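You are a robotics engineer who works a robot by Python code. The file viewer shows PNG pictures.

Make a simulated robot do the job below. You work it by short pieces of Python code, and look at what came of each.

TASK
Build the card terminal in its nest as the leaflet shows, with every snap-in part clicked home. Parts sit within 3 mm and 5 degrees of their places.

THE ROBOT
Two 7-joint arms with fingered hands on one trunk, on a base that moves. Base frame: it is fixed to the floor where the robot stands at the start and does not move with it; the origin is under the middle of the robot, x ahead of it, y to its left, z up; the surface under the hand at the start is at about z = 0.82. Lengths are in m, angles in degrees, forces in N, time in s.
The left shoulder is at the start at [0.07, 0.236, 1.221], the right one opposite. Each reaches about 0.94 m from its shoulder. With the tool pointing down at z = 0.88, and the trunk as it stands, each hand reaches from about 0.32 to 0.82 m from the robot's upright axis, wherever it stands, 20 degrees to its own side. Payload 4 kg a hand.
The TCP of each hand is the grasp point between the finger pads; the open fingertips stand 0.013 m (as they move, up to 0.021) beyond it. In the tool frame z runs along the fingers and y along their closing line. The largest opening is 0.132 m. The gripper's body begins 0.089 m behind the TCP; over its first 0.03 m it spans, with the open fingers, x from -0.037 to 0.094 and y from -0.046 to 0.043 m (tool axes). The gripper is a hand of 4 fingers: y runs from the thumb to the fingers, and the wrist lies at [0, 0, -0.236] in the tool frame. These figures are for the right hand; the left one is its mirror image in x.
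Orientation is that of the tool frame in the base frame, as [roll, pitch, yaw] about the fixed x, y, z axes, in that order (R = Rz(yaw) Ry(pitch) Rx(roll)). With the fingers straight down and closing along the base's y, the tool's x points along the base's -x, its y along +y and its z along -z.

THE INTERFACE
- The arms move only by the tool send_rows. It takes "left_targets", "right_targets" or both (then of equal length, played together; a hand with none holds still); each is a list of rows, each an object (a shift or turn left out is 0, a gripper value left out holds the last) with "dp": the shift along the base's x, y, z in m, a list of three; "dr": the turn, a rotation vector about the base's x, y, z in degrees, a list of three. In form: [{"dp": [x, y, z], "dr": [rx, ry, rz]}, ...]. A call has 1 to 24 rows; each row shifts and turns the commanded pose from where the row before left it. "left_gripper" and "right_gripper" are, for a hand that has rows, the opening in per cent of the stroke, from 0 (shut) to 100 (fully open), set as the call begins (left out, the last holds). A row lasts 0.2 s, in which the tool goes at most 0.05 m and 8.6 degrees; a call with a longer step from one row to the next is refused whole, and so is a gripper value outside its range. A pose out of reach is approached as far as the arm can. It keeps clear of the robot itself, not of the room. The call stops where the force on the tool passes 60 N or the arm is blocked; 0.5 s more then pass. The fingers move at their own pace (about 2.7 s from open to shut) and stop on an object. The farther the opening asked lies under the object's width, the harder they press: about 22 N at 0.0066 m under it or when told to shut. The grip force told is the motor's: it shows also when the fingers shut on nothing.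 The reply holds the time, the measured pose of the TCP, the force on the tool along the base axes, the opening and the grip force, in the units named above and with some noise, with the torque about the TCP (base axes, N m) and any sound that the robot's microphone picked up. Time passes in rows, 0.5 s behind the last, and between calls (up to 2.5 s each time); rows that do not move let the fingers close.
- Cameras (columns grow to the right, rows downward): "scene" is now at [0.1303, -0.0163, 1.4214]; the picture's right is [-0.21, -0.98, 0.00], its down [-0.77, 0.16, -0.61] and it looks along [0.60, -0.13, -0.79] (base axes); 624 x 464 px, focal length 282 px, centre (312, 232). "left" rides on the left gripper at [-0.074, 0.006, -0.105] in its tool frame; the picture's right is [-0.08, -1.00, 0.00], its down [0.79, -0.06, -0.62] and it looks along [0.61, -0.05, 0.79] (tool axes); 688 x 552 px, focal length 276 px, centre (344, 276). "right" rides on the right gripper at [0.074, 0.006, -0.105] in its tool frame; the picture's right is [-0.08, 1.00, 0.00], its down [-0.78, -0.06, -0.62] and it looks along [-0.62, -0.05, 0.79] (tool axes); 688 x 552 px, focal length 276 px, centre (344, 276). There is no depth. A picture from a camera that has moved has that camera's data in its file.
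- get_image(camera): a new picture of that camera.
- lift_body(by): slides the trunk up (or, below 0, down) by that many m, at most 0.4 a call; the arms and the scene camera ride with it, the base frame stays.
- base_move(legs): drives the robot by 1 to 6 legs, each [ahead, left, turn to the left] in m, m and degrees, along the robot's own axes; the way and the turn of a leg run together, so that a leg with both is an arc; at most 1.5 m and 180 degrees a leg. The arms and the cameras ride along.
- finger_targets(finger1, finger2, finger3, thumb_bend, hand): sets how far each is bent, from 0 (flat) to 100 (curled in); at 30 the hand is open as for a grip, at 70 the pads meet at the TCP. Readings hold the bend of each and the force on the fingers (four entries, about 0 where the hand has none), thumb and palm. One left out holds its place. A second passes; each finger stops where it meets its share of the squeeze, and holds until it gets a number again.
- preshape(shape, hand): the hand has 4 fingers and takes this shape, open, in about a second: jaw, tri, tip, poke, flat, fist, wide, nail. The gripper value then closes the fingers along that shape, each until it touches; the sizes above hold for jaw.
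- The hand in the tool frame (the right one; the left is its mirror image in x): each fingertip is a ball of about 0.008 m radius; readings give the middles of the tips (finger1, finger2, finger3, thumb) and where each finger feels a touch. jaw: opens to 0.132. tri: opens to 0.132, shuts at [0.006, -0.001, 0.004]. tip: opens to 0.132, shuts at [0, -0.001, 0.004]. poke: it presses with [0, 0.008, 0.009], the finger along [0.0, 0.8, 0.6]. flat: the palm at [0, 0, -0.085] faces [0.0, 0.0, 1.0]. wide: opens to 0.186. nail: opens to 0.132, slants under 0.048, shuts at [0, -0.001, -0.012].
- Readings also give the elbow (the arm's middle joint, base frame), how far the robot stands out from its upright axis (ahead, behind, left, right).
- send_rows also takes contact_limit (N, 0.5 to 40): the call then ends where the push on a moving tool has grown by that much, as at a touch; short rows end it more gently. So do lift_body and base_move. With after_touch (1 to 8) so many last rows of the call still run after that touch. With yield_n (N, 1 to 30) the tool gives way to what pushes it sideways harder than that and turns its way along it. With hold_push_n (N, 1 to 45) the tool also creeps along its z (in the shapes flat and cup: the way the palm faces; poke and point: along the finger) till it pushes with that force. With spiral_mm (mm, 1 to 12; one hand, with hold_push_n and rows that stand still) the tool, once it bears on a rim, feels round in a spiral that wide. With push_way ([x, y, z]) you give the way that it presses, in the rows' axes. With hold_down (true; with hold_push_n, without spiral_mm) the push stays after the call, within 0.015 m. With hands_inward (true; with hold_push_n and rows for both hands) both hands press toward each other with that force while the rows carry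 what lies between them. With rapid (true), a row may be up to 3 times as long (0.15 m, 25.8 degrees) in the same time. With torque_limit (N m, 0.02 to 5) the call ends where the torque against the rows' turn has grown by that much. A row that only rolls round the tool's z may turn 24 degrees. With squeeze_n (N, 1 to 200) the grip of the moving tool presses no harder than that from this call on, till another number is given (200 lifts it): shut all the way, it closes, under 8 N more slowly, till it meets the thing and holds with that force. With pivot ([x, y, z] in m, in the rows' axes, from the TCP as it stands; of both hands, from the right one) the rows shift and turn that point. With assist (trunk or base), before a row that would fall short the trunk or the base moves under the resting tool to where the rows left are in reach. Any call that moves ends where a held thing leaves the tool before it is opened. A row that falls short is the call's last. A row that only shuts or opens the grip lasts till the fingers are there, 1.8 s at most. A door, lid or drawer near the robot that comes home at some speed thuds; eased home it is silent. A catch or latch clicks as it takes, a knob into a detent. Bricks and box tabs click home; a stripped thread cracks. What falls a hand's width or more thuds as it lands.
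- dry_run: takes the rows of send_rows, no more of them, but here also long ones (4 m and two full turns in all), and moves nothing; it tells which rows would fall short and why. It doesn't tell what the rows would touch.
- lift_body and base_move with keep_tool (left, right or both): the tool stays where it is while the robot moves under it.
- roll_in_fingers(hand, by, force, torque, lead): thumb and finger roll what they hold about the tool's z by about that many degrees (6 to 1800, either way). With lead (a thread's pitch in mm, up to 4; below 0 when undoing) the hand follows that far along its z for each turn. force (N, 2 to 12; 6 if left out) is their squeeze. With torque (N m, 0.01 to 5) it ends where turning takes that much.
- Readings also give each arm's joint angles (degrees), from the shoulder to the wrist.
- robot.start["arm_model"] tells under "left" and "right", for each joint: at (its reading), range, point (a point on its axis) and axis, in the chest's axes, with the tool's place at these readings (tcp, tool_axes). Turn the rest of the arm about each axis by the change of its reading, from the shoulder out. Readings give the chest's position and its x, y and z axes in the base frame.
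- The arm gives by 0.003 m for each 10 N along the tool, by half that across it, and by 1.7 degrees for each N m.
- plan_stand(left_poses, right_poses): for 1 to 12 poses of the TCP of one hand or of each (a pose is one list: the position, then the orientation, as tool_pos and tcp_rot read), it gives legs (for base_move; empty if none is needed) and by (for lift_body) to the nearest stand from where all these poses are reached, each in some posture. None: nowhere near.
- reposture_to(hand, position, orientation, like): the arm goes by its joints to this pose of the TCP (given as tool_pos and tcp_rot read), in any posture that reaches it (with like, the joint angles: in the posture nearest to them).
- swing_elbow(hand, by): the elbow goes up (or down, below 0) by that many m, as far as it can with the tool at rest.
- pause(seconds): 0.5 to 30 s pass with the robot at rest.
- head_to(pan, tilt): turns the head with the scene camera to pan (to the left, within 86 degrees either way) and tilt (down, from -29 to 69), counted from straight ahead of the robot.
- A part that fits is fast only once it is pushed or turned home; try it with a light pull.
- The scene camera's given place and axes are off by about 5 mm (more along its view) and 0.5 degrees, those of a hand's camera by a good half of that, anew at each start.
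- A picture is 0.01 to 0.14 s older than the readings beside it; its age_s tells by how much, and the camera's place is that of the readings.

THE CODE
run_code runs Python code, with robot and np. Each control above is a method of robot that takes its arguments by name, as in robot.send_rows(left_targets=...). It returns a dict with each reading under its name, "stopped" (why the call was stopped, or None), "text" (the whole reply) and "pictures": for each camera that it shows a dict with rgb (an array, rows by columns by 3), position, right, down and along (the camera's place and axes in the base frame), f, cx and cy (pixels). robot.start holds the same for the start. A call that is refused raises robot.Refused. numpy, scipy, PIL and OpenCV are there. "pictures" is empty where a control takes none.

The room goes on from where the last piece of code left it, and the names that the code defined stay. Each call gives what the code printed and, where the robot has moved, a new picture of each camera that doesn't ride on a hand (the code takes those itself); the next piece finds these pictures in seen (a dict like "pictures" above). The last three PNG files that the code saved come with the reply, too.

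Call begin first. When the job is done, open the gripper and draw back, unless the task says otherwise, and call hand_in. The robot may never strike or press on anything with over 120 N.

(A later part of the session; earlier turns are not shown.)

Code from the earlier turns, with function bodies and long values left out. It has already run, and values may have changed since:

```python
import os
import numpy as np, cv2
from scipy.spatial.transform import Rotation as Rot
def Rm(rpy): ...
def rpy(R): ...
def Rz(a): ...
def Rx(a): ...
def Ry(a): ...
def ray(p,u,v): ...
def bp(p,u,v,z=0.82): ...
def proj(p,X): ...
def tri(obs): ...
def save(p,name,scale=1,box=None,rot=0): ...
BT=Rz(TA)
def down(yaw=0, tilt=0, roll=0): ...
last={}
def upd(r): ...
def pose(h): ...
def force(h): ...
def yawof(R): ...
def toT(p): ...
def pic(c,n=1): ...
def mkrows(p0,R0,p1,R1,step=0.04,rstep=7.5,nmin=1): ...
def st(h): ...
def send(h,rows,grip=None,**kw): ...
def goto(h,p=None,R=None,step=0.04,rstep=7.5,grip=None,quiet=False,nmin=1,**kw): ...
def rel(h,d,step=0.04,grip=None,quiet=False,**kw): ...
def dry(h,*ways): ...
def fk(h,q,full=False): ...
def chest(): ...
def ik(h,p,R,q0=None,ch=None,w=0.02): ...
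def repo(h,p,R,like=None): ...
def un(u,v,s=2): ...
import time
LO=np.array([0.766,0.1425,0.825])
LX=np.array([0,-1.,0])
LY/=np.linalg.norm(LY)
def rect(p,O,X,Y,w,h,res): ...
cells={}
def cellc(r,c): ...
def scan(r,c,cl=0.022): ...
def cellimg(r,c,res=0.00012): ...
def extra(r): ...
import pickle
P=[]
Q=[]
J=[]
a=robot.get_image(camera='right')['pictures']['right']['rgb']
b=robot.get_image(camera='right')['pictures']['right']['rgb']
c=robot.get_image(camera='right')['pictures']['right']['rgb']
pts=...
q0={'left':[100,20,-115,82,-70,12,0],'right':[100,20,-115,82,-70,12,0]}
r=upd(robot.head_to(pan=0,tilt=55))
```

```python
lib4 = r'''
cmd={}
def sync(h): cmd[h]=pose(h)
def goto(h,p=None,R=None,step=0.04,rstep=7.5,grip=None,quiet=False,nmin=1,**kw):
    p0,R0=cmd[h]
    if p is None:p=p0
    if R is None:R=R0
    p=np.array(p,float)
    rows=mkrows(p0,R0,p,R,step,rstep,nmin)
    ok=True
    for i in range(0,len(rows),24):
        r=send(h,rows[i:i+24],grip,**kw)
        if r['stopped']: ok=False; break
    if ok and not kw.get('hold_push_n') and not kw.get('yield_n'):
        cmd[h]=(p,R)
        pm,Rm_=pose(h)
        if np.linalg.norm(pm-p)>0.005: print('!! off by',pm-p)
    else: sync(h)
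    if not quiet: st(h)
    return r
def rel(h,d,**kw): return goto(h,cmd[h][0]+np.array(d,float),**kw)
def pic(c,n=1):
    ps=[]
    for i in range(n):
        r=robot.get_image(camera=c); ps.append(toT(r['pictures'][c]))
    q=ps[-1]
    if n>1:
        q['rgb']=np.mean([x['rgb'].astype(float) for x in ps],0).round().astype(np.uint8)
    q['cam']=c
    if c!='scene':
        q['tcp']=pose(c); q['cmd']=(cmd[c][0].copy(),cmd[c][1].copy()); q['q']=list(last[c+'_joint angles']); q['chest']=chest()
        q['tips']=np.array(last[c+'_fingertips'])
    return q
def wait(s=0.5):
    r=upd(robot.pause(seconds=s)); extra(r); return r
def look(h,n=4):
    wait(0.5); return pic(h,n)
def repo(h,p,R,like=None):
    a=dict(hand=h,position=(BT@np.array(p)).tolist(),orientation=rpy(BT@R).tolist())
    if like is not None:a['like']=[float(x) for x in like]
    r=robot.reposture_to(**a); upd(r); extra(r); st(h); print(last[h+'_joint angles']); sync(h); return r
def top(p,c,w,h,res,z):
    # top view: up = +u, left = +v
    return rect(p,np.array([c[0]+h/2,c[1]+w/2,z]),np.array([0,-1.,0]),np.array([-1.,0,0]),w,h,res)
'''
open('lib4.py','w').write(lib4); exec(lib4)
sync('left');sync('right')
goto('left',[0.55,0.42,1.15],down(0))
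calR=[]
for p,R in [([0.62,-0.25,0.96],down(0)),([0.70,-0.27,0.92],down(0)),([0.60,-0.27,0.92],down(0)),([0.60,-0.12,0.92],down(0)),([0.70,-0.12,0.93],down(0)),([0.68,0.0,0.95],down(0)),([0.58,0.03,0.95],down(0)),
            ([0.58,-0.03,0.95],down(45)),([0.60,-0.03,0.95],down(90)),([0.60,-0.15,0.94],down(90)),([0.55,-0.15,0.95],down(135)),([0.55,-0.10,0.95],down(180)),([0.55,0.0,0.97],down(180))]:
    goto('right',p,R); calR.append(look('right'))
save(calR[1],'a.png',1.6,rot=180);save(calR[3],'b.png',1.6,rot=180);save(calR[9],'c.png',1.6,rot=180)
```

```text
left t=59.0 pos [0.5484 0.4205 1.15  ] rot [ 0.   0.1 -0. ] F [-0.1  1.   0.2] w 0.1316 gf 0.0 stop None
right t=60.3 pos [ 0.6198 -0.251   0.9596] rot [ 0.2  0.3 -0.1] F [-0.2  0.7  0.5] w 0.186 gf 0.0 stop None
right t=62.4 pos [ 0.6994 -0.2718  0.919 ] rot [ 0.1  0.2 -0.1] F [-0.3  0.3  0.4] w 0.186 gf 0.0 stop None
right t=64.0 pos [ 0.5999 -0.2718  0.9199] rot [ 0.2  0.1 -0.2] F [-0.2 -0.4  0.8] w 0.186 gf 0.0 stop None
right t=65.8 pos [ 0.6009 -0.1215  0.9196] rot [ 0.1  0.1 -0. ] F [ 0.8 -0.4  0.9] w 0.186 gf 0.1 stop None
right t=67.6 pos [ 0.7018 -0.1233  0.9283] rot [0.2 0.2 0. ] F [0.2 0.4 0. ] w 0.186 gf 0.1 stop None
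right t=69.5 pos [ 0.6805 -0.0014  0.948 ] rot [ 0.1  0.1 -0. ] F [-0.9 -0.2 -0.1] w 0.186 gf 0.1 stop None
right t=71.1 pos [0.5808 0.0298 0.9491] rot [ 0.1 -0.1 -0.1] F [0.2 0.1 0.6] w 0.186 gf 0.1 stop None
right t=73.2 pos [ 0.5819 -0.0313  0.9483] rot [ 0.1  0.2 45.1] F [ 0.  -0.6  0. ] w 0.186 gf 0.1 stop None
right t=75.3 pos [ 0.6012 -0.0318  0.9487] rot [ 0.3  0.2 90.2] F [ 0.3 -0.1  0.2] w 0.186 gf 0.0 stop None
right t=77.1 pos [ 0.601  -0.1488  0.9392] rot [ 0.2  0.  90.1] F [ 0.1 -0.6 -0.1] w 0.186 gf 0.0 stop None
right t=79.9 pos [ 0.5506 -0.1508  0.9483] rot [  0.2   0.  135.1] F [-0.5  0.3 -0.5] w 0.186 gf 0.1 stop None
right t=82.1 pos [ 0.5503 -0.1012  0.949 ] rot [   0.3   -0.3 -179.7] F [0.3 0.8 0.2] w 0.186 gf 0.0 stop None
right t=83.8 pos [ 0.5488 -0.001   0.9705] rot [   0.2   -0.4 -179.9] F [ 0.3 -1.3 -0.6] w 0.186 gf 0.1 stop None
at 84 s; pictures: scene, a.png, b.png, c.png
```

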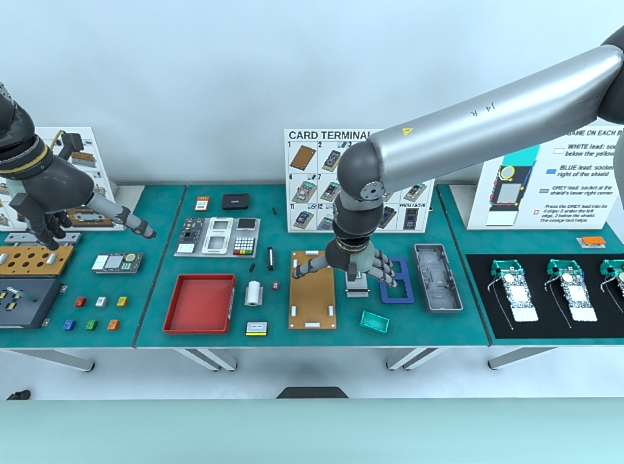

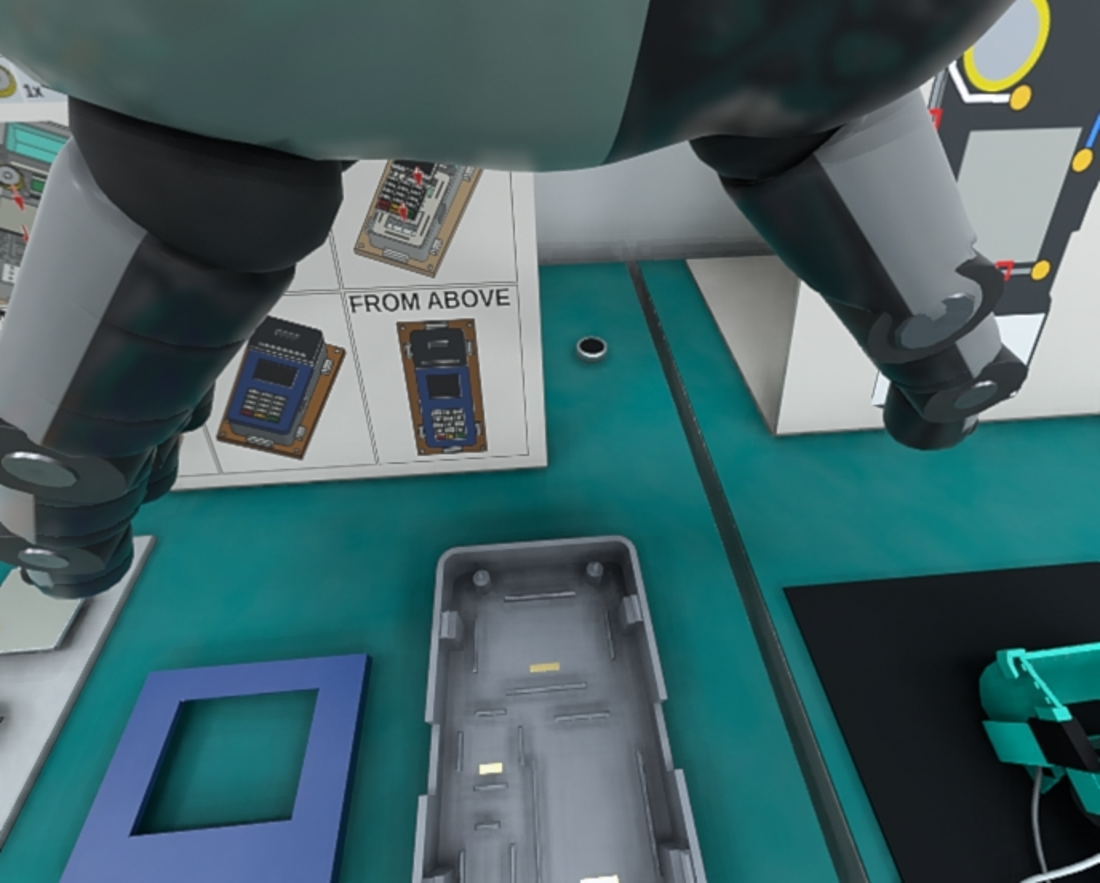

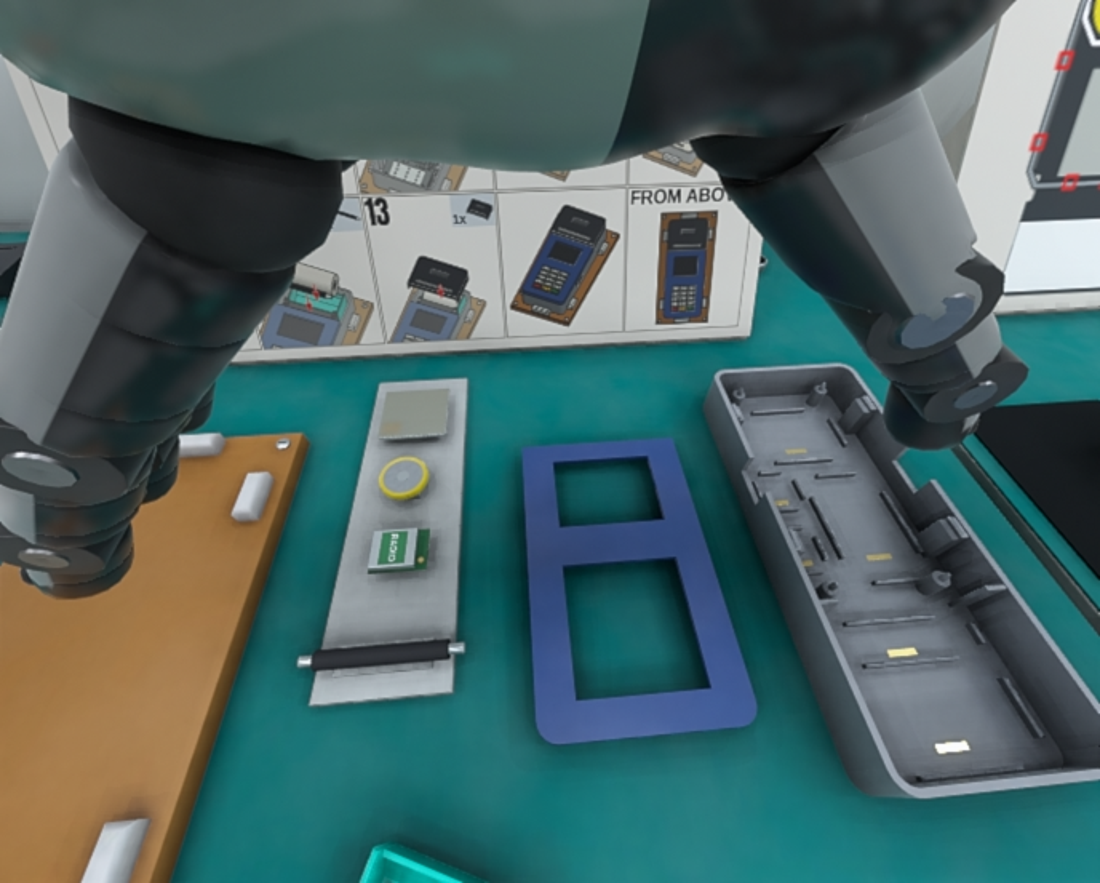

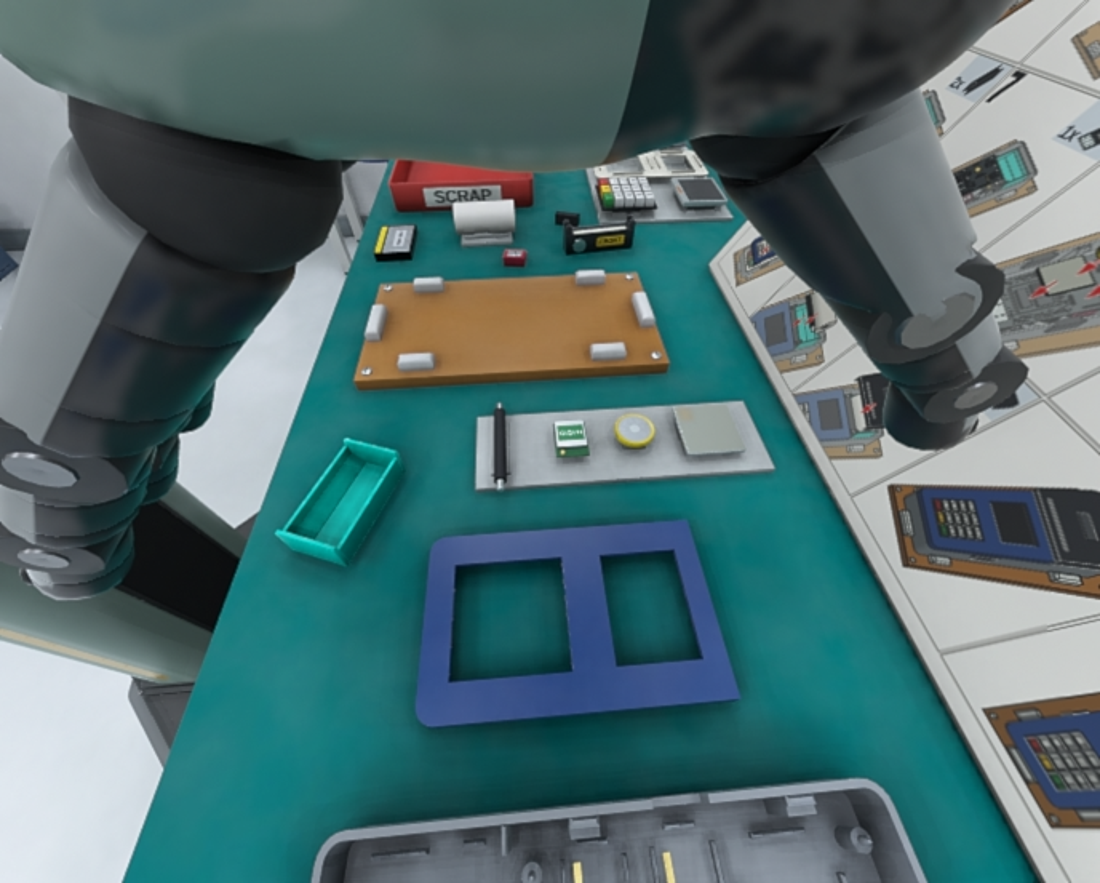

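```python
goto('right',[0.55,-0.30,1.05],down(90))
r=upd(robot.preshape(shape='wide',hand='left'))
calL=[]
for p,R in [([0.62,0.36,1.0],down(0)),([0.62,0.28,0.96],down(45)),([0.60,0.22,0.94],down(90)),([0.60,0.12,0.94],down(90)),([0.58,0.12,0.94],down(135)),([0.58,0.10,0.94],down(180)),([0.68,0.10,0.94],down(180)),
            ([0.56,0.21,0.93],down(180)),([0.66,0.21,0.92],down(180)),([0.76,0.28,0.92],down(180)),([0.76,0.39,0.92],down(180)),([0.80,0.35,0.95],down(180)@Ry(-15)),([0.66,0.30,0.95],down(225)),([0.62,0.20,0.95],down(270))]:
    goto('left',p,R); calL.append(look('left'))
save(calL[8],'a.png',1.8,rot=180);save(calL[9],'b.png',1.8,rot=180);save(calL[10],'c.png',1.8,rot=180)
```

```text
right t=87.3 pos [ 0.5494 -0.3012  1.0487] rot [ 0.1 -0.2 89.8] F [ 0.2 -0.4 -0.2] w 0.186 gf 0.2 stop None
left t=90.4 pos [0.6189 0.3598 1.0003] rot [ 0.   0.  -0.1] F [ 0.5  0.8 -0.8] w 0.1857 gf 0.1 stop None
left t=92.6 pos [0.6189 0.2809 0.9592] rot [ 0.1  0.2 45.2] F [ 0.8  0.7 -0.3] w 0.1857 gf 0.0 stop None
left t=94.8 pos [0.5982 0.2209 0.9413] rot [ 0.1  0.2 90.1] F [ 0.4  0.5 -0.3] w 0.1857 gf 0.1 stop None
left t=96.5 pos [0.5976 0.1211 0.9391] rot [ 0.   0.  89.9] F [-1.2 -0.3 -0.5] w 0.1857 gf 0.0 stop None
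left t=98.7 pos [0.5783 0.121  0.9411] rot [  0.   -0.3 135.1] F [ 0.4 -0.6  0.4] w 0.1857 gf 0.1 stop None
left t=100.8 pos [0.5772 0.1011 0.9401] rot [ -0.2   0.2 179.8] F [-0.4 -1.   0. ] w 0.1857 gf 0.0 stop None
left t=102.9 pos [0.679  0.1017 0.9406] rot [ -0.2   0.1 179.7] F [0.5 0.  0.2] w 0.1857 gf 0.0 stop None
left t=105.0 pos [0.5582 0.2114 0.9291] rot [ -0.1  -0.1 179.8] F [ 0.8  0.1 -0.6] w 0.1857 gf 0.1 stop None
left t=106.7 pos [0.6574 0.2119 0.9202] rot [ -0.1  -0.2 179.8] F [0.3 0.5 0. ] w 0.1857 gf 0.0 stop None
left t=108.6 pos [0.7581 0.2825 0.9197] rot [ -0.1  -0.2 179.8] F [ 0.6  0.9 -0.8] w 0.1857 gf 0.1 stop None
left t=110.9 pos [0.7584 0.3923 0.9211] rot [ -0.1  -0.1 179.8] F [0.1 0.  0.4] w 0.1857 gf 0.0 stop None
   >> left hand out of reach, approached as far as the arm can: row 2 (row 2: joint 3 at its end (1 is at the shoulder); short by 0.007 m and 2.0 degrees)
!! off by [-0.0063  0.0044 -0.0013]
left t=112.4 pos [0.7937 0.3544 0.9487] rot [  0.2 -13.5 179.9] F [-0.5  0.4 -0.3] w 0.1857 gf 0.2 stop None
!! off by [-0.0065  0.0055 -0.0019]
left t=115.0 pos [0.6535 0.3055 0.9481] rot [   0.2    1.3 -134.9] F [ 0.7 -0.1 -0.7] w 0.1857 gf 0.1 stop None
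!! off by [-0.0057  0.0048 -0.0005]
left t=117.2 pos [0.6143 0.2048 0.9495] rot [ -0.2   1.4 -90. ] F [ 0.2 -0.9  0.2] w 0.1857 gf 0.0 stop None
at 118 s; pictures: scene, a.png, b.png, c.png
```

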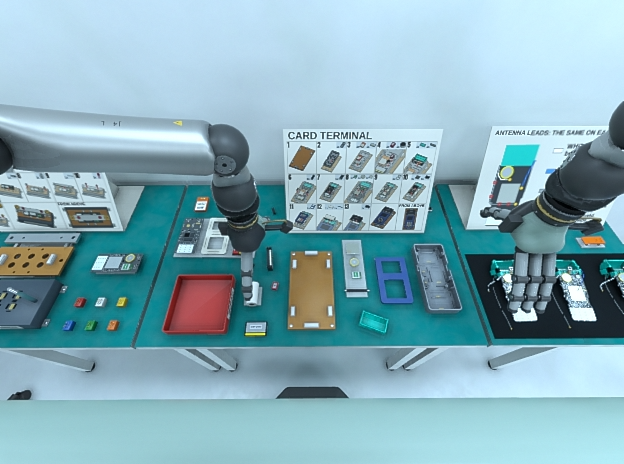

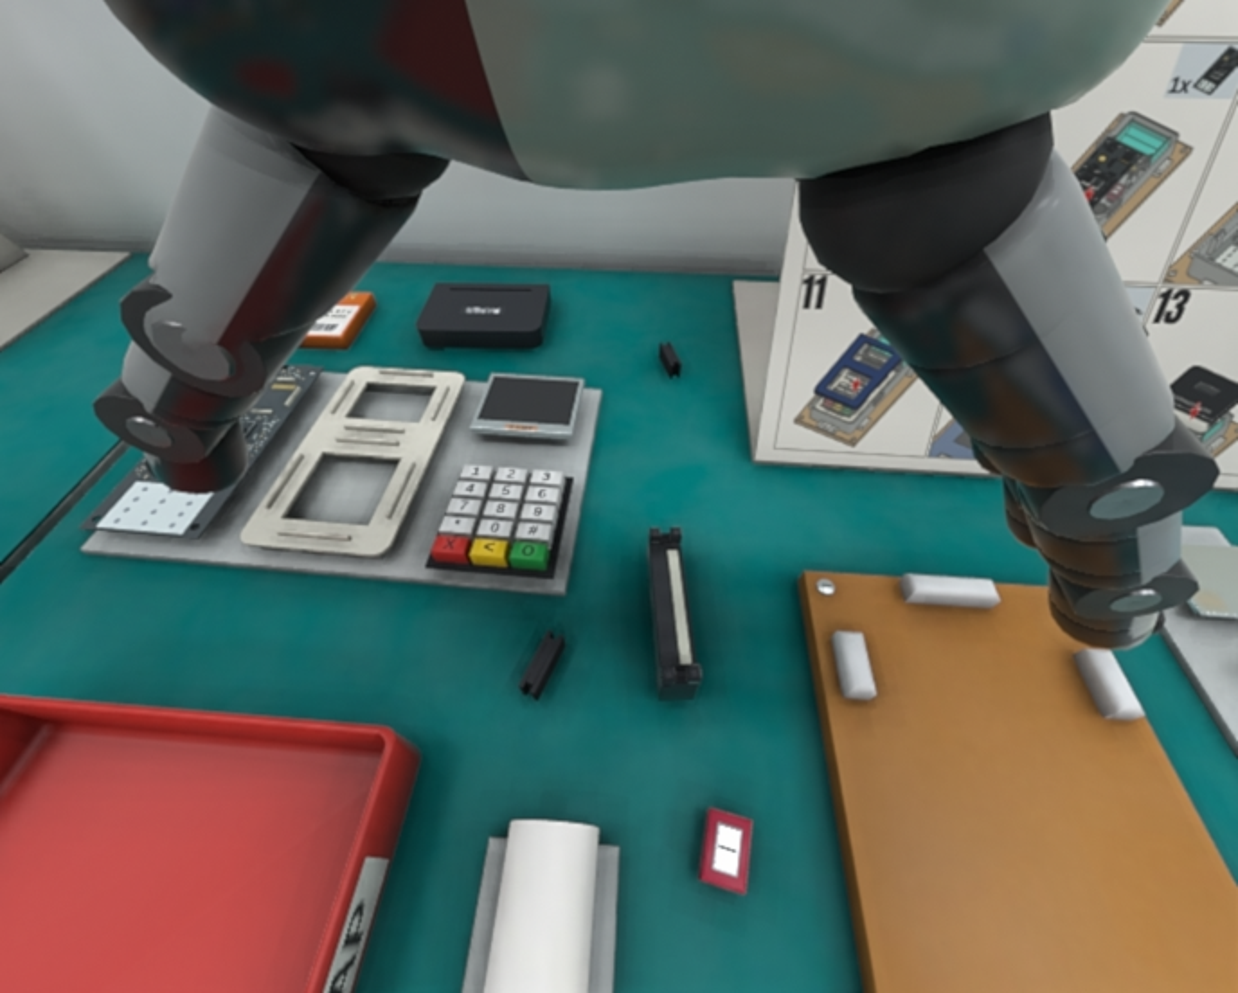

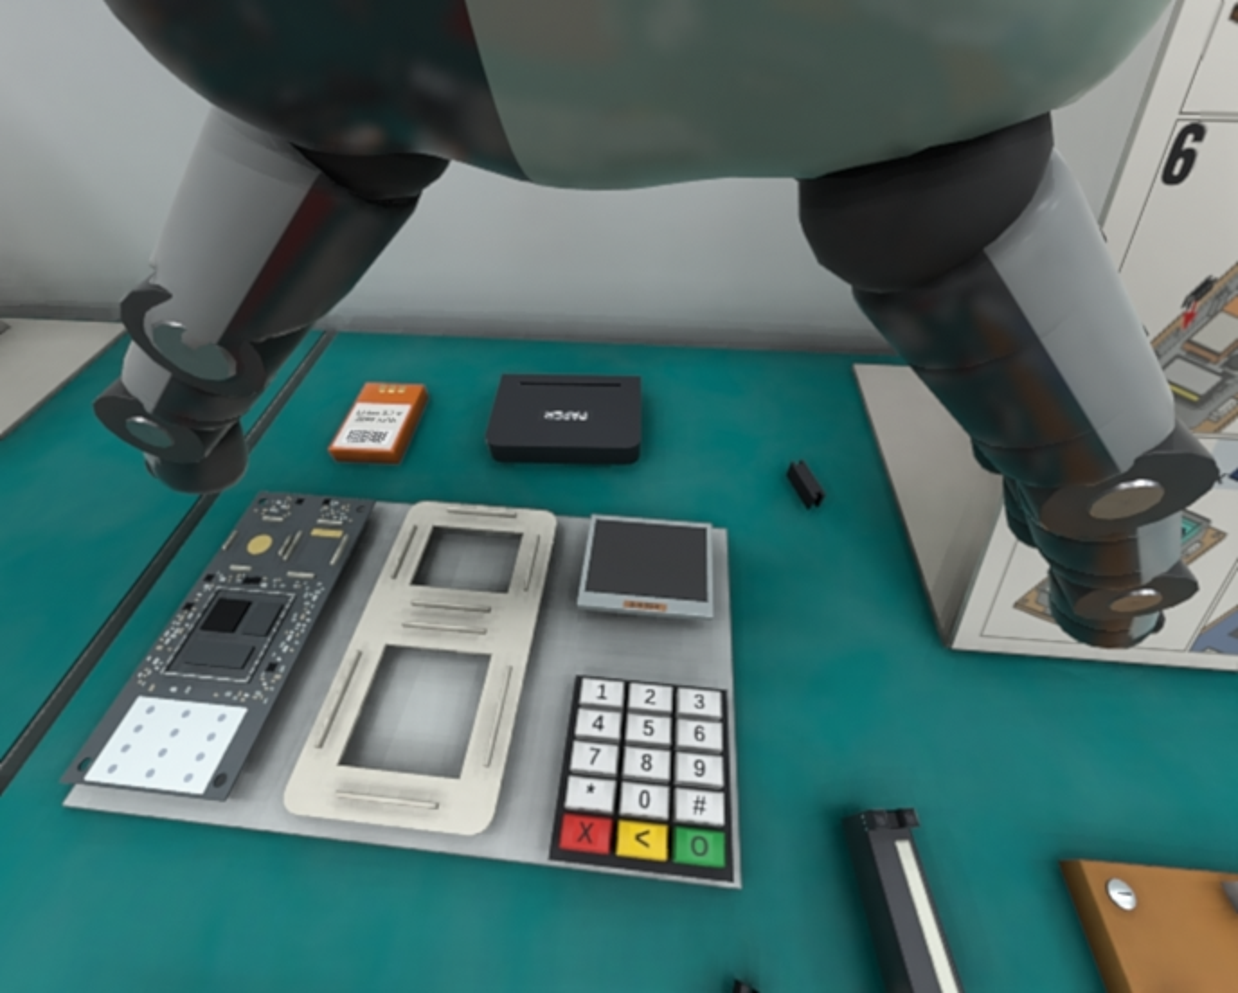

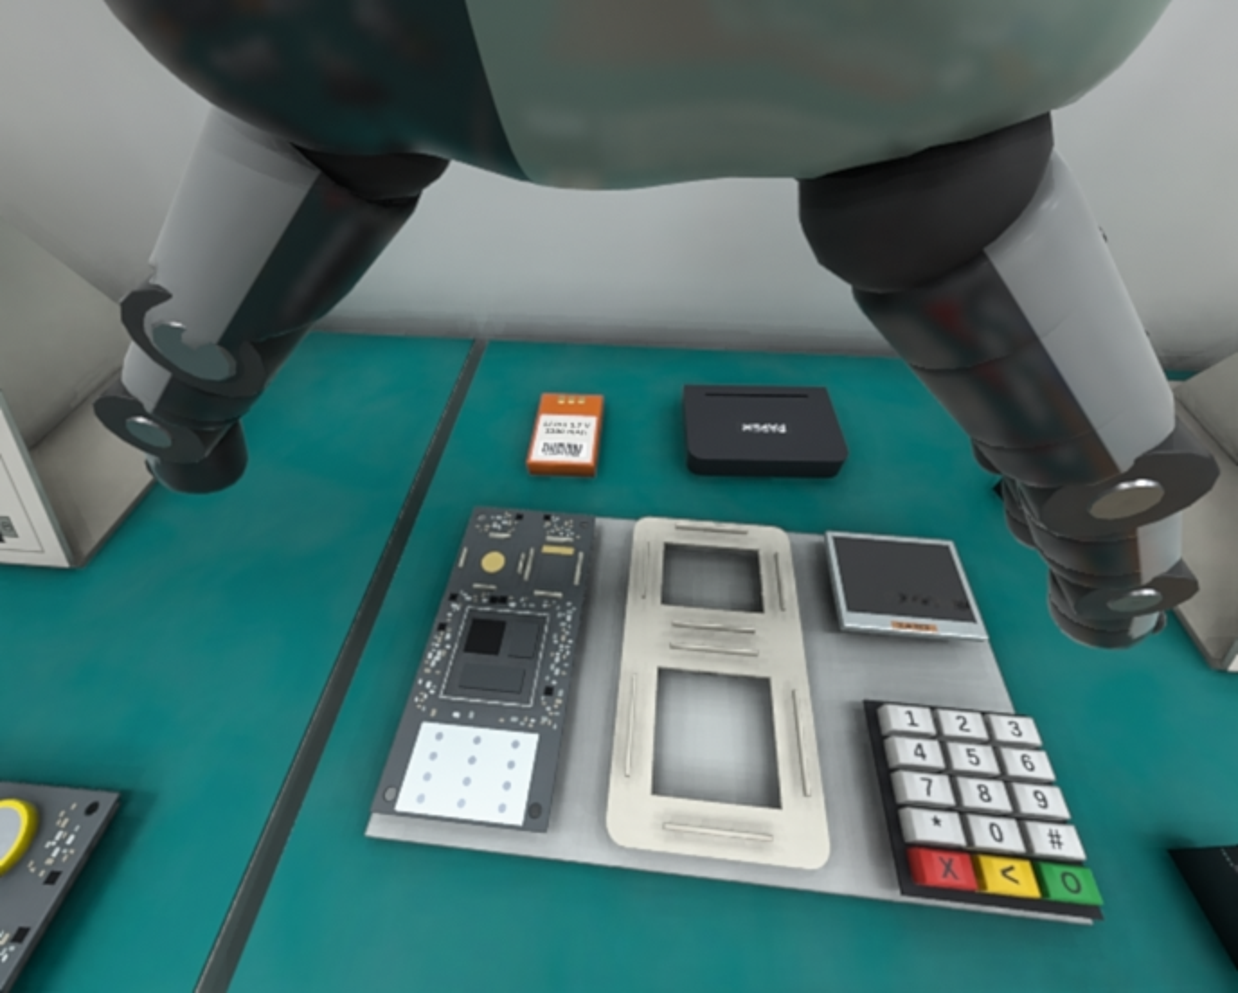

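```python
lib5 = r'''
def goto(h,p=None,R=None,step=0.04,rstep=7.5,grip=None,quiet=False,nmin=1,**kw):
    p0,R0=cmd[h]
    if p is None:p=p0
    if R is None:R=R0
    p=np.array(p,float)
    rows=mkrows(p0,R0,p,R,step,rstep,nmin)
    ok=True
    for i in range(0,len(rows),24):
        r=send(h,rows[i:i+24],grip,**kw)
        if r['stopped'] or 'out of reach' in r['text']: ok=False; break
    if ok and not kw.get('hold_push_n') and not kw.get('yield_n'):
        cmd[h]=(p,R)
        pm,Rm_=pose(h)
        if np.linalg.norm(pm-p)>0.005: print('!! off by',pm-p)
    else: sync(h)
    r['ok']=ok
    if not quiet: st(h)
    return r
'''
open('lib5.py','w').write(lib5); exec(lib5)
sync('left')
goto('left',[0.58,0.36,1.03],down(180))
pickle.dump((calL,calR),open('cal.pkl','wb'))
def camR(p): return np.stack([p['right'],p['down'],p['along']],1)
for cal in (calR,calL):
    for p in cal[:3]:
        t,R=p['tcp']; print(R.T@(p['position']-t), rpy(R.T@camR(p)))
    print('read-cmd',np.array([(p['tcp'][0]-p['cmd'][0])*1000 for p in cal[:11]]).std(0))
def handmask(cal):
    g=np.array([cv2.GaussianBlur(p['rgb'],(0,0),1.0).astype(float) for p in cal])
    return g.std(0).mean(2)
save(np.hstack([np.clip(handmask(calR)*5,0,255),np.clip(handmask(calL)*5,0,255)]),'a.png')
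print(cv2.__version__, hasattr(cv2,'SIFT_create'), os.cpu_count())
```

```text
left t=120.5 pos [0.5781 0.3606 1.029 ] rot [  0.3  -0.2 179.7] F [0.6 0.6 0.6] w 0.1857 gf 0.0 stop None
[ 0.0752  0.0044 -0.1073] [-38.0926   0.0462  94.4092]
[ 0.0741  0.0058 -0.1049] [-38.1308   0.1407  94.4733]
[ 0.0749  0.0056 -0.1043] [-38.1377   0.0084  94.5848]
read-cmd [0.87   1.0561 0.7617]
[-0.0734  0.0055 -0.1055] [-38.1433  -0.0019 -94.4749]
[-0.0723  0.0049 -0.106 ] [-38.1592   0.0436 -94.4253]
[-0.074   0.0061 -0.1049] [-38.029   -0.1188 -94.2294]
read-cmd [0.5458 0.7749 0.7151]
4.12.0 True 2
at 120 s; pictures: scene, a.png
```

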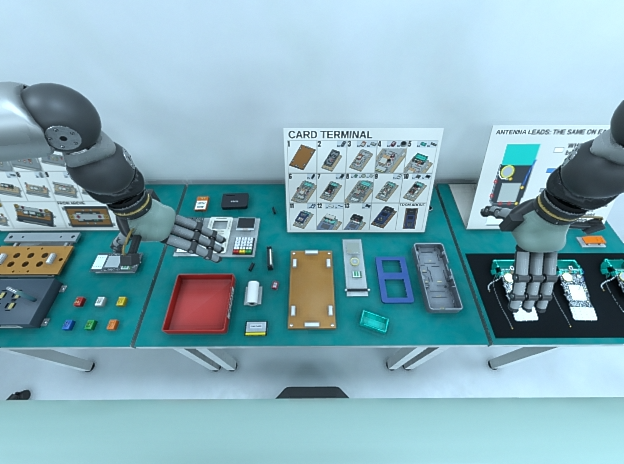

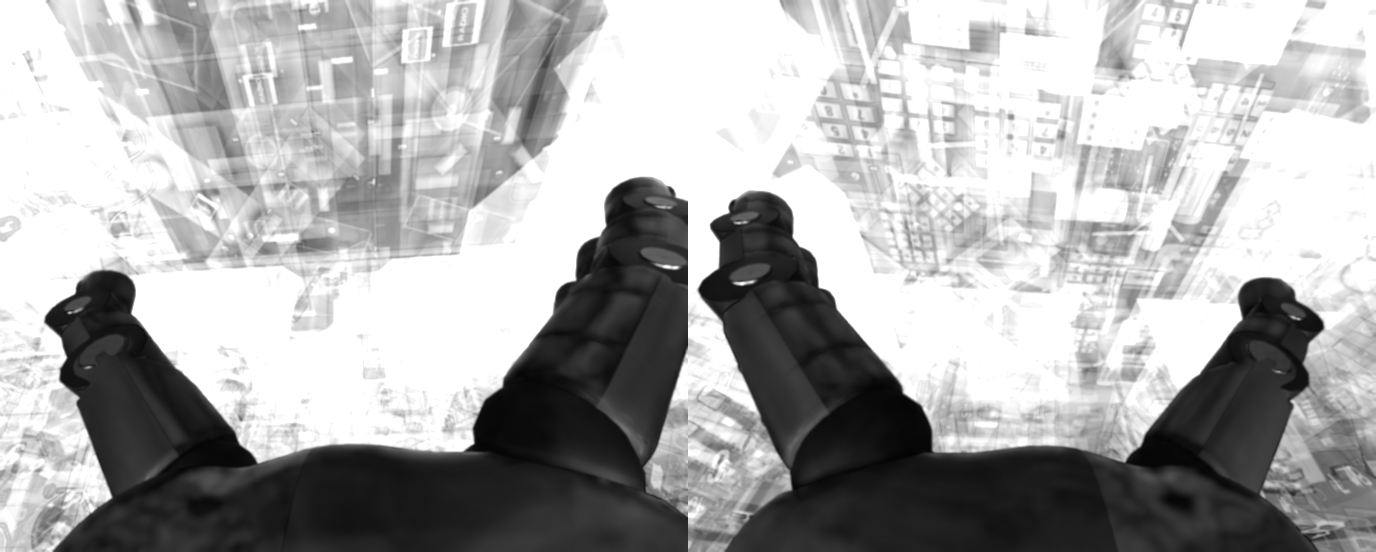

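```python
lib6 = r'''
import scipy.sparse as sp, scipy.sparse.linalg as spl
def camR(p): return np.stack([p['right'],p['down'],p['along']],1)
sift=cv2.SIFT_create(contrastThreshold=0.02,edgeThreshold=8)
PLANES=[(np.array([1.0,0.8,0.830]),np.array([0,-1.,0]),np.array([-1.,0,0]),1.45,0.6,0.0005),(LO+LY*0.304,LX,-LY,0.42,0.304,0.0005)]
def feats(p,mask):
    out=[]
    for k,(O,X,Y,w,h,res) in enumerate(PLANES):
        nx,ny=int(w/res),int(h/res)
        a,b=np.meshgrid((np.arange(nx)+.5)*res,(np.arange(ny)+.5)*res)
        P=O+a[...,None]*X+b[...,None]*Y
        d=P-p['position']; dist=np.linalg.norm(d,axis=-1); n=np.cross(X,Y); cs=np.abs(d@n)/dist
        uv=proj(p,P).astype(np.float32)-0.5
        ok=(d@p['along']>0.02)&(cs>0.5)&(dist<0.42)
        if k==0: ok&=~((P[...,0]>0.76)&(P[...,1]<0.15)&(P[...,1]>-0.28))&(P[...,0]>0.44)
        uv[~ok]=-10
        m=cv2.remap(mask,uv[...,0],uv[...,1],cv2.INTER_NEAREST)
        if m.sum()==0: out.append((np.zeros((0,2)),np.zeros((0,3)),np.zeros((0,128),np.float32),np.zeros(0))); continue
        g=cv2.remap(cv2.cvtColor(p['rgb'],cv2.COLOR_RGB2GRAY),uv[...,0],uv[...,1],cv2.INTER_CUBIC,borderMode=cv2.BORDER_REPLICATE)
        ys,xs=np.where(m>0); x0,x1,y0,y1=xs.min(),xs.max()+1,ys.min(),ys.max()+1
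        g=g[y0:y1,x0:x1]; m=cv2.erode(m,np.ones((11,11),np.uint8))[y0:y1,x0:x1]
        kp=sift.detect(g,m); seen_=set(); k2=[]
        for q in kp:
            key=(round(q.pt[0],1),round(q.pt[1],1))
            if key in seen_ or q.size>16: continue
            seen_.add(key); q.angle=0; k2.append(q)
        if not k2: out.append((np.zeros((0,2)),np.zeros((0,3)),np.zeros((0,128),np.float32),np.zeros(0))); continue
        k2,des=sift.compute(g,k2)
        pt=np.array([q.pt for q in k2])-0.25+[x0,y0]
        W=O+((pt[:,0]+.5)*res)[:,None]*X+((pt[:,1]+.5)*res)[:,None]*Y
        out.append((proj(p,W),W,des,np.array([q.size for q in k2])))
    return out
def match(fa,fb,gate=0.015):
    if len(fa[0])<2 or len(fb[0])<2: return []
    D=np.sqrt(np.maximum((fa[2]**2).sum(1)[:,None]+(fb[2]**2).sum(1)[None]-2*fa[2]@fb[2].T,0))
    G=np.linalg.norm(fa[1][:,None]-fb[1][None],axis=-1)
    D[G>gate]=999
    j=D.argmin(1); i2=D.argmin(0); s=np.partition(D,1,axis=1)
    return [(i,j[i]) for i in range(len(j)) if i2[j[i]]==i and s[i,0]<230 and s[i,0]<0.75*s[i,1]]
'''
open('lib6.py','w').write(lib6); exec(lib6)
masks={}
for h,cal in(('right',calR),('left',calL)):
    m=(handmask(cal)>22).astype(np.uint8)
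    m=cv2.morphologyEx(m,cv2.MORPH_OPEN,np.ones((15,15),np.uint8)); m[:150]=1
    m=cv2.morphologyEx(m,cv2.MORPH_CLOSE,np.ones((25,25),np.uint8))
    m=cv2.erode(m,np.ones((9,9),np.uint8)); masks[h]=m*255
save(np.hstack([masks['right'],masks['left']]),'a.png')
t0=time.time()
IM=calR+calL
FE=[feats(p,masks[p['cam']]) for p in IM]
print(time.time()-t0,[(len(f[0][0]),len(f[1][0])) for f in FE])
```

```text
53.18035364151001 [(807, 703), (240, 617), (786, 302), (426, 629), (373, 1520), (290, 1766), (332, 870), (309, 1116), (283, 581), (259, 575), (298, 0), (353, 0), (338, 0), (518, 0), (354, 124), (388, 202), (204, 437), (328, 379), (360, 311), (343, 855), (390, 79), (331, 245), (759, 76), (790, 0), (871, 0), (616, 6), (408, 6)]
at 120 s; pictures: a.png
```

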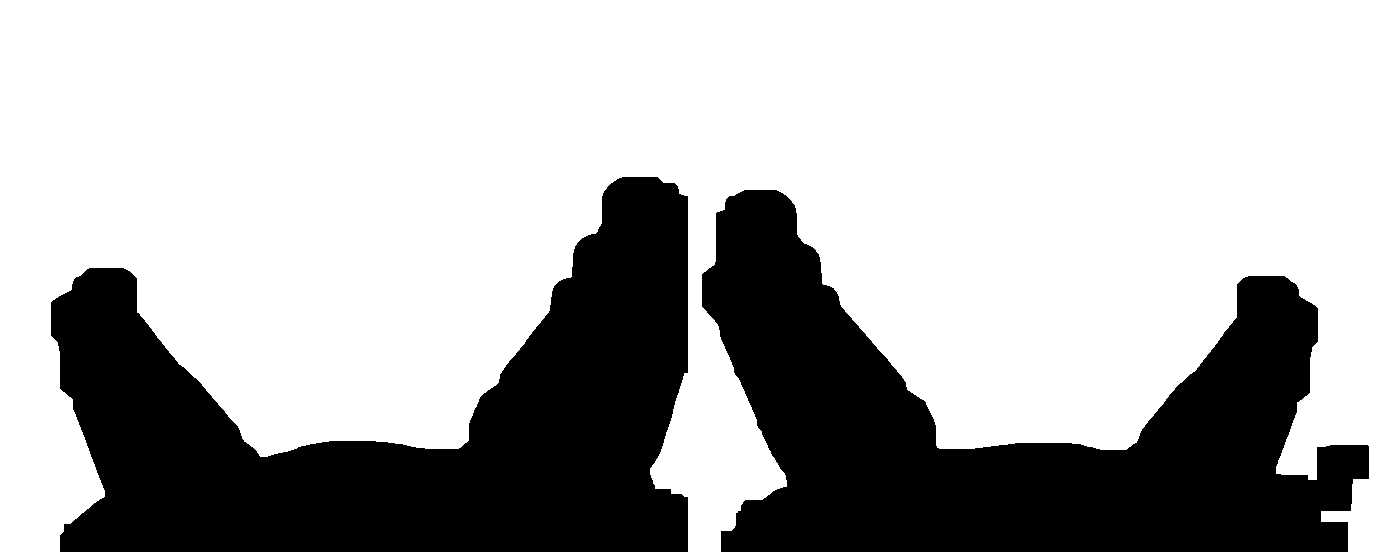

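```python
lib7 = r'''
def tracks_of(FE):
    par={}
    def find(x):
        while par.setdefault(x,x)!=x: par[x]=par[par[x]]; x=par[x]
        return x
    for a in range(len(FE)):
        for b in range(a+1,len(FE)):
            for k in range(2):
                for i,j in match(FE[a][k],FE[b][k]): par[find((a,k,i))]=find((b,k,j))
    T={}
    for x in list(par): T.setdefault(find(x),[]).append(x)
    return [t for t in T.values() if len({x[0] for x in t})==len(t)]
def BA(IM,obs_i,obs_j,obs_uv,X0,prior,sp_=0.0008,sr_=0.15,iters=12,intr_sig=(3,3,3,0.05),verbose=True):
    # prior: list of (t,R) of tcp ; params: per image 6, per cam 6+4, points
    n=len(IM); cams=['right','left']; ci=np.array([cams.index(p['cam']) for p in IM])
    t0=np.array([x[0] for x in prior]); R0=np.array([x[1] for x in prior])
    Xt=np.array([[0.074,0.006,-0.105],[-0.074,0.006,-0.105]]); XR=np.array([Rm([-38.12,0.05,94.48]),Rm([-38.12,-0.05,-94.48])])
    A=np.zeros((n,6)); C=np.zeros((2,10)); X=X0.copy()
    def model(A,C,X):
        R=Rot.from_rotvec(A[:,3:]).as_matrix()@R0; t=t0+A[:,:3]
        Rc=R@(XR@Rot.from_rotvec(C[:,3:6]).as_matrix())[ci]; tc=t+np.einsum('nij,nj->ni',R,(Xt+C[:,:3])[ci])
        d=np.einsum('nji,nj->ni',Rc[obs_i],X[obs_j]-tc[obs_i]); xy=d[:,:2]/d[:,2:]
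        K=C[ci[obs_i]]; r2=(xy**2).sum(1,keepdims=True)
        return xy*(1+K[:,9:10]*r2)*(276.1+K[:,6:7])+np.array([344,276.])+K[:,7:9]
    m=len(obs_i); N=n*6+20+len(X)*3
    sig=np.r_[np.tile([sp_]*3+[np.radians(sr_)]*3,n),np.tile([0.004]*3+[0.01]*3+list(intr_sig),2),np.full(len(X)*3,0.1)]
    for it in range(iters):
        f=model(A,C,X); r=f-obs_uv; e=np.linalg.norm(r,axis=1)
        s=max(0.5,4*0.6**it); w=1/np.sqrt(1+(e/s)**2)**(1 if it<4 else 2)/0.5
        rows=[];cols=[];vals=[]
        def add(J,col):
            rows.append(np.arange(2*m)); cols.append(np.repeat(col,2)); vals.append((J*w[:,None]).ravel())
        for k in range(6):
            B=A.copy();B[:,k]+=1e-6; add((model(B,C,X)-f)/1e-6,obs_i*6+k)
        for k in range(10):
            B=C.copy();B[:,k]+=1e-6; add((model(A,B,X)-f)/1e-6,n*6+ci[obs_i]*10+k)
        for k in range(3):
            B=X.copy();B[:,k]+=1e-6; add((model(A,C,B)-f)/1e-6,n*6+20+obs_j*3+k)
        J=sp.csr_matrix((np.concatenate(vals),(np.concatenate(rows),np.concatenate(cols))),shape=(2*m,N))
        x=np.r_[A.ravel(),C.ravel(),(X-X0).ravel()]
        H=(J.T@J+sp.diags(1/sig**2)).tocsr(); g=J.T@(r*w[:,None]).ravel()+x/sig**2
        k=n*6+20; Hcc=H[:k,:k].toarray(); Hcp=H[:k,k:]; Hpp=H[k:,k:].tobsr((3,3))
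        Hi=sp.bsr_matrix((np.linalg.inv(Hpp.data),Hpp.indices,Hpp.indptr),shape=Hpp.shape).tocsr()
        W=Hcp@Hi; S=Hcc-(W@Hcp.T).toarray()
        dc=-np.linalg.solve(S,g[:k]-W@g[k:]); dp=-Hi@(g[k:]+Hcp.T@dc)
        A+=dc[:n*6].reshape(n,6); C+=dc[n*6:].reshape(2,10); X+=dp.reshape(-1,3)
    e=np.linalg.norm(model(A,C,X)-obs_uv,axis=1); sd=np.sqrt(np.diag(np.linalg.inv(S)))
    if verbose:
        print('median err',np.median(e),'frac<1',(e<1).mean())
        for c in range(2): print(cams[c],'dt mm',C[c,:3]*1e3,'dr',np.degrees(C[c,3:6]),'intr',C[c,6:],'\n   sd',sd[n*6+c*10:n*6+c*10+10]*np.array([1e3]*3+[57.3]*3+[1]*4))
    R=Rot.from_rotvec(A[:,3:]).as_matrix()@R0; t=t0+A[:,:3]
    return dict(A=A,C=C,X=X,e=e,t=t,R=R,Xt=Xt+C[:,:3],XR=XR@Rot.from_rotvec(C[:,3:6]).as_matrix(),sd=sd)
'''
open('lib7.py','w').write(lib7); exec(lib7)
t0=time.time()
TR_=tracks_of(FE); print(len(TR_),time.time()-t0)
oi=[];oj=[];ouv=[];X0=[];kind=[]
for t in TR_:
    if len(t)<2: continue
    for a,k,i in t: oi.append(a);oj.append(len(X0));ouv.append(FE[a][k][0][i])
    X0.append(np.mean([FE[a][k][1][i] for a,k,i in t],0)); kind.append(t[0][1])
oi=np.array(oi);oj=np.array(oj);ouv=np.array(ouv);X0=np.array(X0);kind=np.array(kind)
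print(len(oi),np.bincount(oi))
B1=BA(IM,oi,oj,ouv,X0,[p['tcp'] for p in IM]); print(time.time()-t0)
for i,p in enumerate(IM):
    print(i,p['cam'][0],'read',((p['tcp'][0]-B1['t'][i])*1e3).round(1),Rot.from_matrix(p['tcp'][1]@B1['R'][i].T).as_rotvec(degrees=True).round(2),'cmd',((p['cmd'][0]-B1['t'][i])*1e3).round(1),Rot.from_matrix(p['cmd'][1]@B1['R'][i].T).as_rotvec(degrees=True).round(2))
```

```text
3438 9.830530881881714
11230 [697 319 508 553 869 969 730 679 474 460  97 145 113 171 242 300 373 398 365 687 171 343 416 439 334 218 160]
median err 0.12160445579608861 frac<1 0.9317008014247551
right dt mm [-3.981  -1.2994  1.9857] dr [ 0.0664 -0.1984  0.0528] intr [-0.1153 -0.012  -0.1109  0.0001] 
   sd [0.3312 0.2965 1.4137 0.0612 0.0552 0.058  0.3108 0.1337 0.2063 0.0003]
left dt mm [-0.9246  2.3758  0.3383] dr [ 0.0457  0.1087 -0.0081] intr [ 0.2608 -0.114   0.0237  0.    ] 
   sd [0.3116 0.2803 1.4094 0.0578 0.0538 0.0568 0.3087 0.1365 0.218  0.0003]
12.39186716079712
0 r read [ 0.3 -0.3 -1. ] [-0.04  0.01 -0.03] cmd [0.9 0.6 0.9] [-0.14 -0.19  0.07]
1 r read [-1.   0.6  0.9] [-0.05  0.04 -0.02] cmd [-0.2  2.4  1.9] [-0.15 -0.16  0.08]
2 r read [0.  0.2 1.2] [0.06 0.03 0.08] cmd [-0.  2.  1.] [-0.14 -0.17  0.08]
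3 r read [0.5 0.1 0.3] [0.08 0.04 0.06] cmd [-0.7  1.5  0.9] [-0.12 -0.16  0.06]
4 r read [-0.1 -1.4 -1. ] [ 0.06 -0.01  0.02] cmd [-2.1  1.8  0.9] [-0.14 -0.21  0.02]
5 r read [-0.6  0.6 -0.9] [-0.01  0.02  0.03] cmd [-1.1  1.5  1.4] [-0.11 -0.18  0.03]
6 r read [ 0.3  1.2 -0.5] [ 0.09  0.05 -0.03] cmd [-0.9  0.9  2. ] [-0.11 -0.15  0.07]
7 r read [ 0.9 -0.5  0.1] [-0.01 -0.08 -0.04] cmd [-1.   1.   1.6] [ 0.13 -0.22 -0.04]
8 r read [ 0.2 -1.   0.7] [ 0.01 -0.01  0.07] cmd [-1.1  0.8  1.7] [ 0.21 -0.31 -0.03]
9 r read [-0.1  1.2  0.5] [ 0.05 -0.07 -0.08] cmd [-0.9  0.3  1.4] [ 0.05 -0.27 -0.08]
10 r read [ 1.  -0.2 -0. ] [-0.03  0.02 -0.02] cmd [0.2 0.6 1.7] [ 0.11 -0.12 -0.12]
11 r read [-0.8  0.1 -0.2] [ 0.03  0.04 -0.02] cmd [0.7 0.6 1.5] [ 0.23 -0.36 -0.22]
12 r read [-0.1 -0.9 -0. ] [ 0.06  0.06 -0.01] cmd [ 1.1 -0.7  0.9] [ 0.26 -0.34 -0.21]
13 l read [-0.2 -0.6 -0.5] [-0.02 -0.05 -0.02] cmd [ 0.8 -0.5 -0.8] [-0.02 -0.05  0.08]
14 l read [-0.9  0.1 -0.8] [0.06 0.01 0.01] cmd [ 0. -1.  0.] [ 0.06 -0.28 -0.09]
15 l read [-0.7 -0.2  0.3] [-0.07 -0.05  0.09] cmd [ 0.9 -1.  -1.1] [ 0.13 -0.25  0.09]
16 l read [ 0.7  0.6 -0.7] [-0.03 -0.02  0.01] cmd [ 1.7 -0.3 -0.2] [-0.03 -0.02  0.11]
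17 l read [-0.7 -0.4  0.6] [ 0.05  0.05 -0.  ] cmd [ 0.7 -1.5 -0.5] [-0.16 -0.16 -0.  ]
18 l read [-0.9 -0.  -0.4] [-0.02 -0.01 -0.09] cmd [ 1.4 -0.9 -0.3] [-0.22  0.09  0.21]
19 l read [0.5 0.1 0.6] [-0.01 -0.02 -0.06] cmd [ 1.4 -1.8 -0.1] [-0.21  0.08  0.24]
20 l read [ 0.1  0.7 -0.8] [-0.03 -0.03 -0.02] cmd [ 2.1 -0.9 -0.1] [-0.13 -0.13  0.18]
21 l read [-0.2  0.7  0. ] [-0.02 -0.08 -0.  ] cmd [ 2.3 -0.8 -0.3] [-0.12 -0.18  0.2 ]
22 l read [ 0.8  0.1 -0.1] [ 0.   -0.03 -0.02] cmd [ 2.3 -2.7 -0. ] [-0.1  -0.13  0.18]
23 l read [ 0.2  0.5 -0.2] [ 0.05 -0.01 -0.01] cmd [ 1.9 -1.8 -1.2] [-0.05 -0.11  0.19]
24 l read [ 0.  -0.5  0.2] [-0.01  0.08  0.08] cmd [ 4.4 -3.9  2. ] [0.08 1.48 0.16]
25 l read [ 0.1 -0.   0.3] [-0.04  0.02  0.02] cmd [ 6.9 -5.5  2.1] [-0.82  1.08  0.03]
26 l read [ 0.7 -0.7  1.5] [0.01 0.   0.01] cmd [ 6.2 -5.2  1.8] [-1.39 -0.2   0.11]
at 120 s; pictures: none, as the robot has not moved
```

```python
ex=[cells[k] for k in [(2,0),(2,1),(2,2),(2,3),(2,4),(1,1),(1,3)]]
for p in ex: p['cam']='right'
IM=calR+calL+ex
FE=FE[:27]+[feats(p,masks['right']) for p in ex]
def build(IM,FE):
    TR_=tracks_of(FE)
    oi=[];oj=[];ouv=[];X0=[];kind=[];tr=[]
    for t in TR_:
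        if len(t)<2: continue
        for a,k,i in t: oi.append(a);oj.append(len(X0));ouv.append(FE[a][k][0][i])
        X0.append(np.mean([FE[a][k][1][i] for a,k,i in t],0)); kind.append(t[0][1]); tr.append(t)
    return np.array(oi),np.array(oj),np.array(ouv),np.array(X0),np.array(kind),tr
oi,oj,ouv,X0,kind,trk=build(IM,FE)
B1=BA(IM,oi,oj,ouv,X0,[p['tcp'] for p in IM],sp_=0.0007,sr_=0.06,intr_sig=(0.01,0.01,0.01,1e-5))
Xn={'right':(np.array([0.074,0.006,-0.105]),Rm([-38.12,0.05,94.48])),'left':(np.array([-0.074,0.006,-0.105]),Rm([-38.12,-0.05,-94.48]))}
E=[]
for i,p in enumerate(IM):
    xt,xr=Xn[p['cam']]; Rp=camR(p)@xr.T; tp=p['position']-Rp@xt
    c,C=p.get('chest',(None,None))
    e1=(p['tcp'][0]-B1['t'][i])*1e3; e2=(tp-B1['t'][i])*1e3
    r1=Rot.from_matrix(p['tcp'][1]@B1['R'][i].T).as_rotvec(degrees=True); r2=Rot.from_matrix(Rp@B1['R'][i].T).as_rotvec(degrees=True)
    E.append(np.r_[e1,e2,r1,r2])
E=np.array(E); print(E.std(0)); print(E[:13].mean(0),E[13:27].mean(0)); print([np.corrcoef(E[:,k],E[:,k+3])[0,1] for k in (0,1,2,6,7,8)])
```

```text
median err 0.1326369647674184 frac<1 0.9344069786948499
right dt mm [-3.6377 -1.3154  0.5684] dr [ 0.0161 -0.17    0.0474] intr [-0.0002  0.0007 -0.0007  0.    ] 
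   sd [0.2155 0.2021 0.3412 0.0266 0.0238 0.0228 0.01   0.0099 0.0099 0.    ]
left dt mm [-0.8271  2.3235 -1.2031] dr [0.0567 0.1139 0.0006] intr [ 0.0004 -0.0003 -0.0001  0.    ] 
   sd [0.2239 0.219  0.4019 0.0272 0.0276 0.0297 0.01   0.01   0.01   0.    ]
[0.5994 0.6185 0.6626 0.682  0.6525 0.7109 0.0326 0.028  0.0388 0.0683 0.0732 0.0656]
[-0.0095  0.0052 -0.1602 -0.961  -0.6006  0.6293  0.002   0.0042  0.0102 -0.0391 -0.0389 -0.0187] [ 0.066   0.0448 -0.0089 -0.962  -1.151   0.0608 -0.0065 -0.0002  0.0002  0.0387  0.0344 -0.0538]
[np.float64(0.16384227263691167), np.float64(0.047173215305364294), np.float64(-0.1126505253991331), np.float64(-0.2543682291099341), np.float64(-0.20340921619468535), np.float64(-0.5230585448136594)]
at 120 s; pictures: none, as the robot has not moved
```

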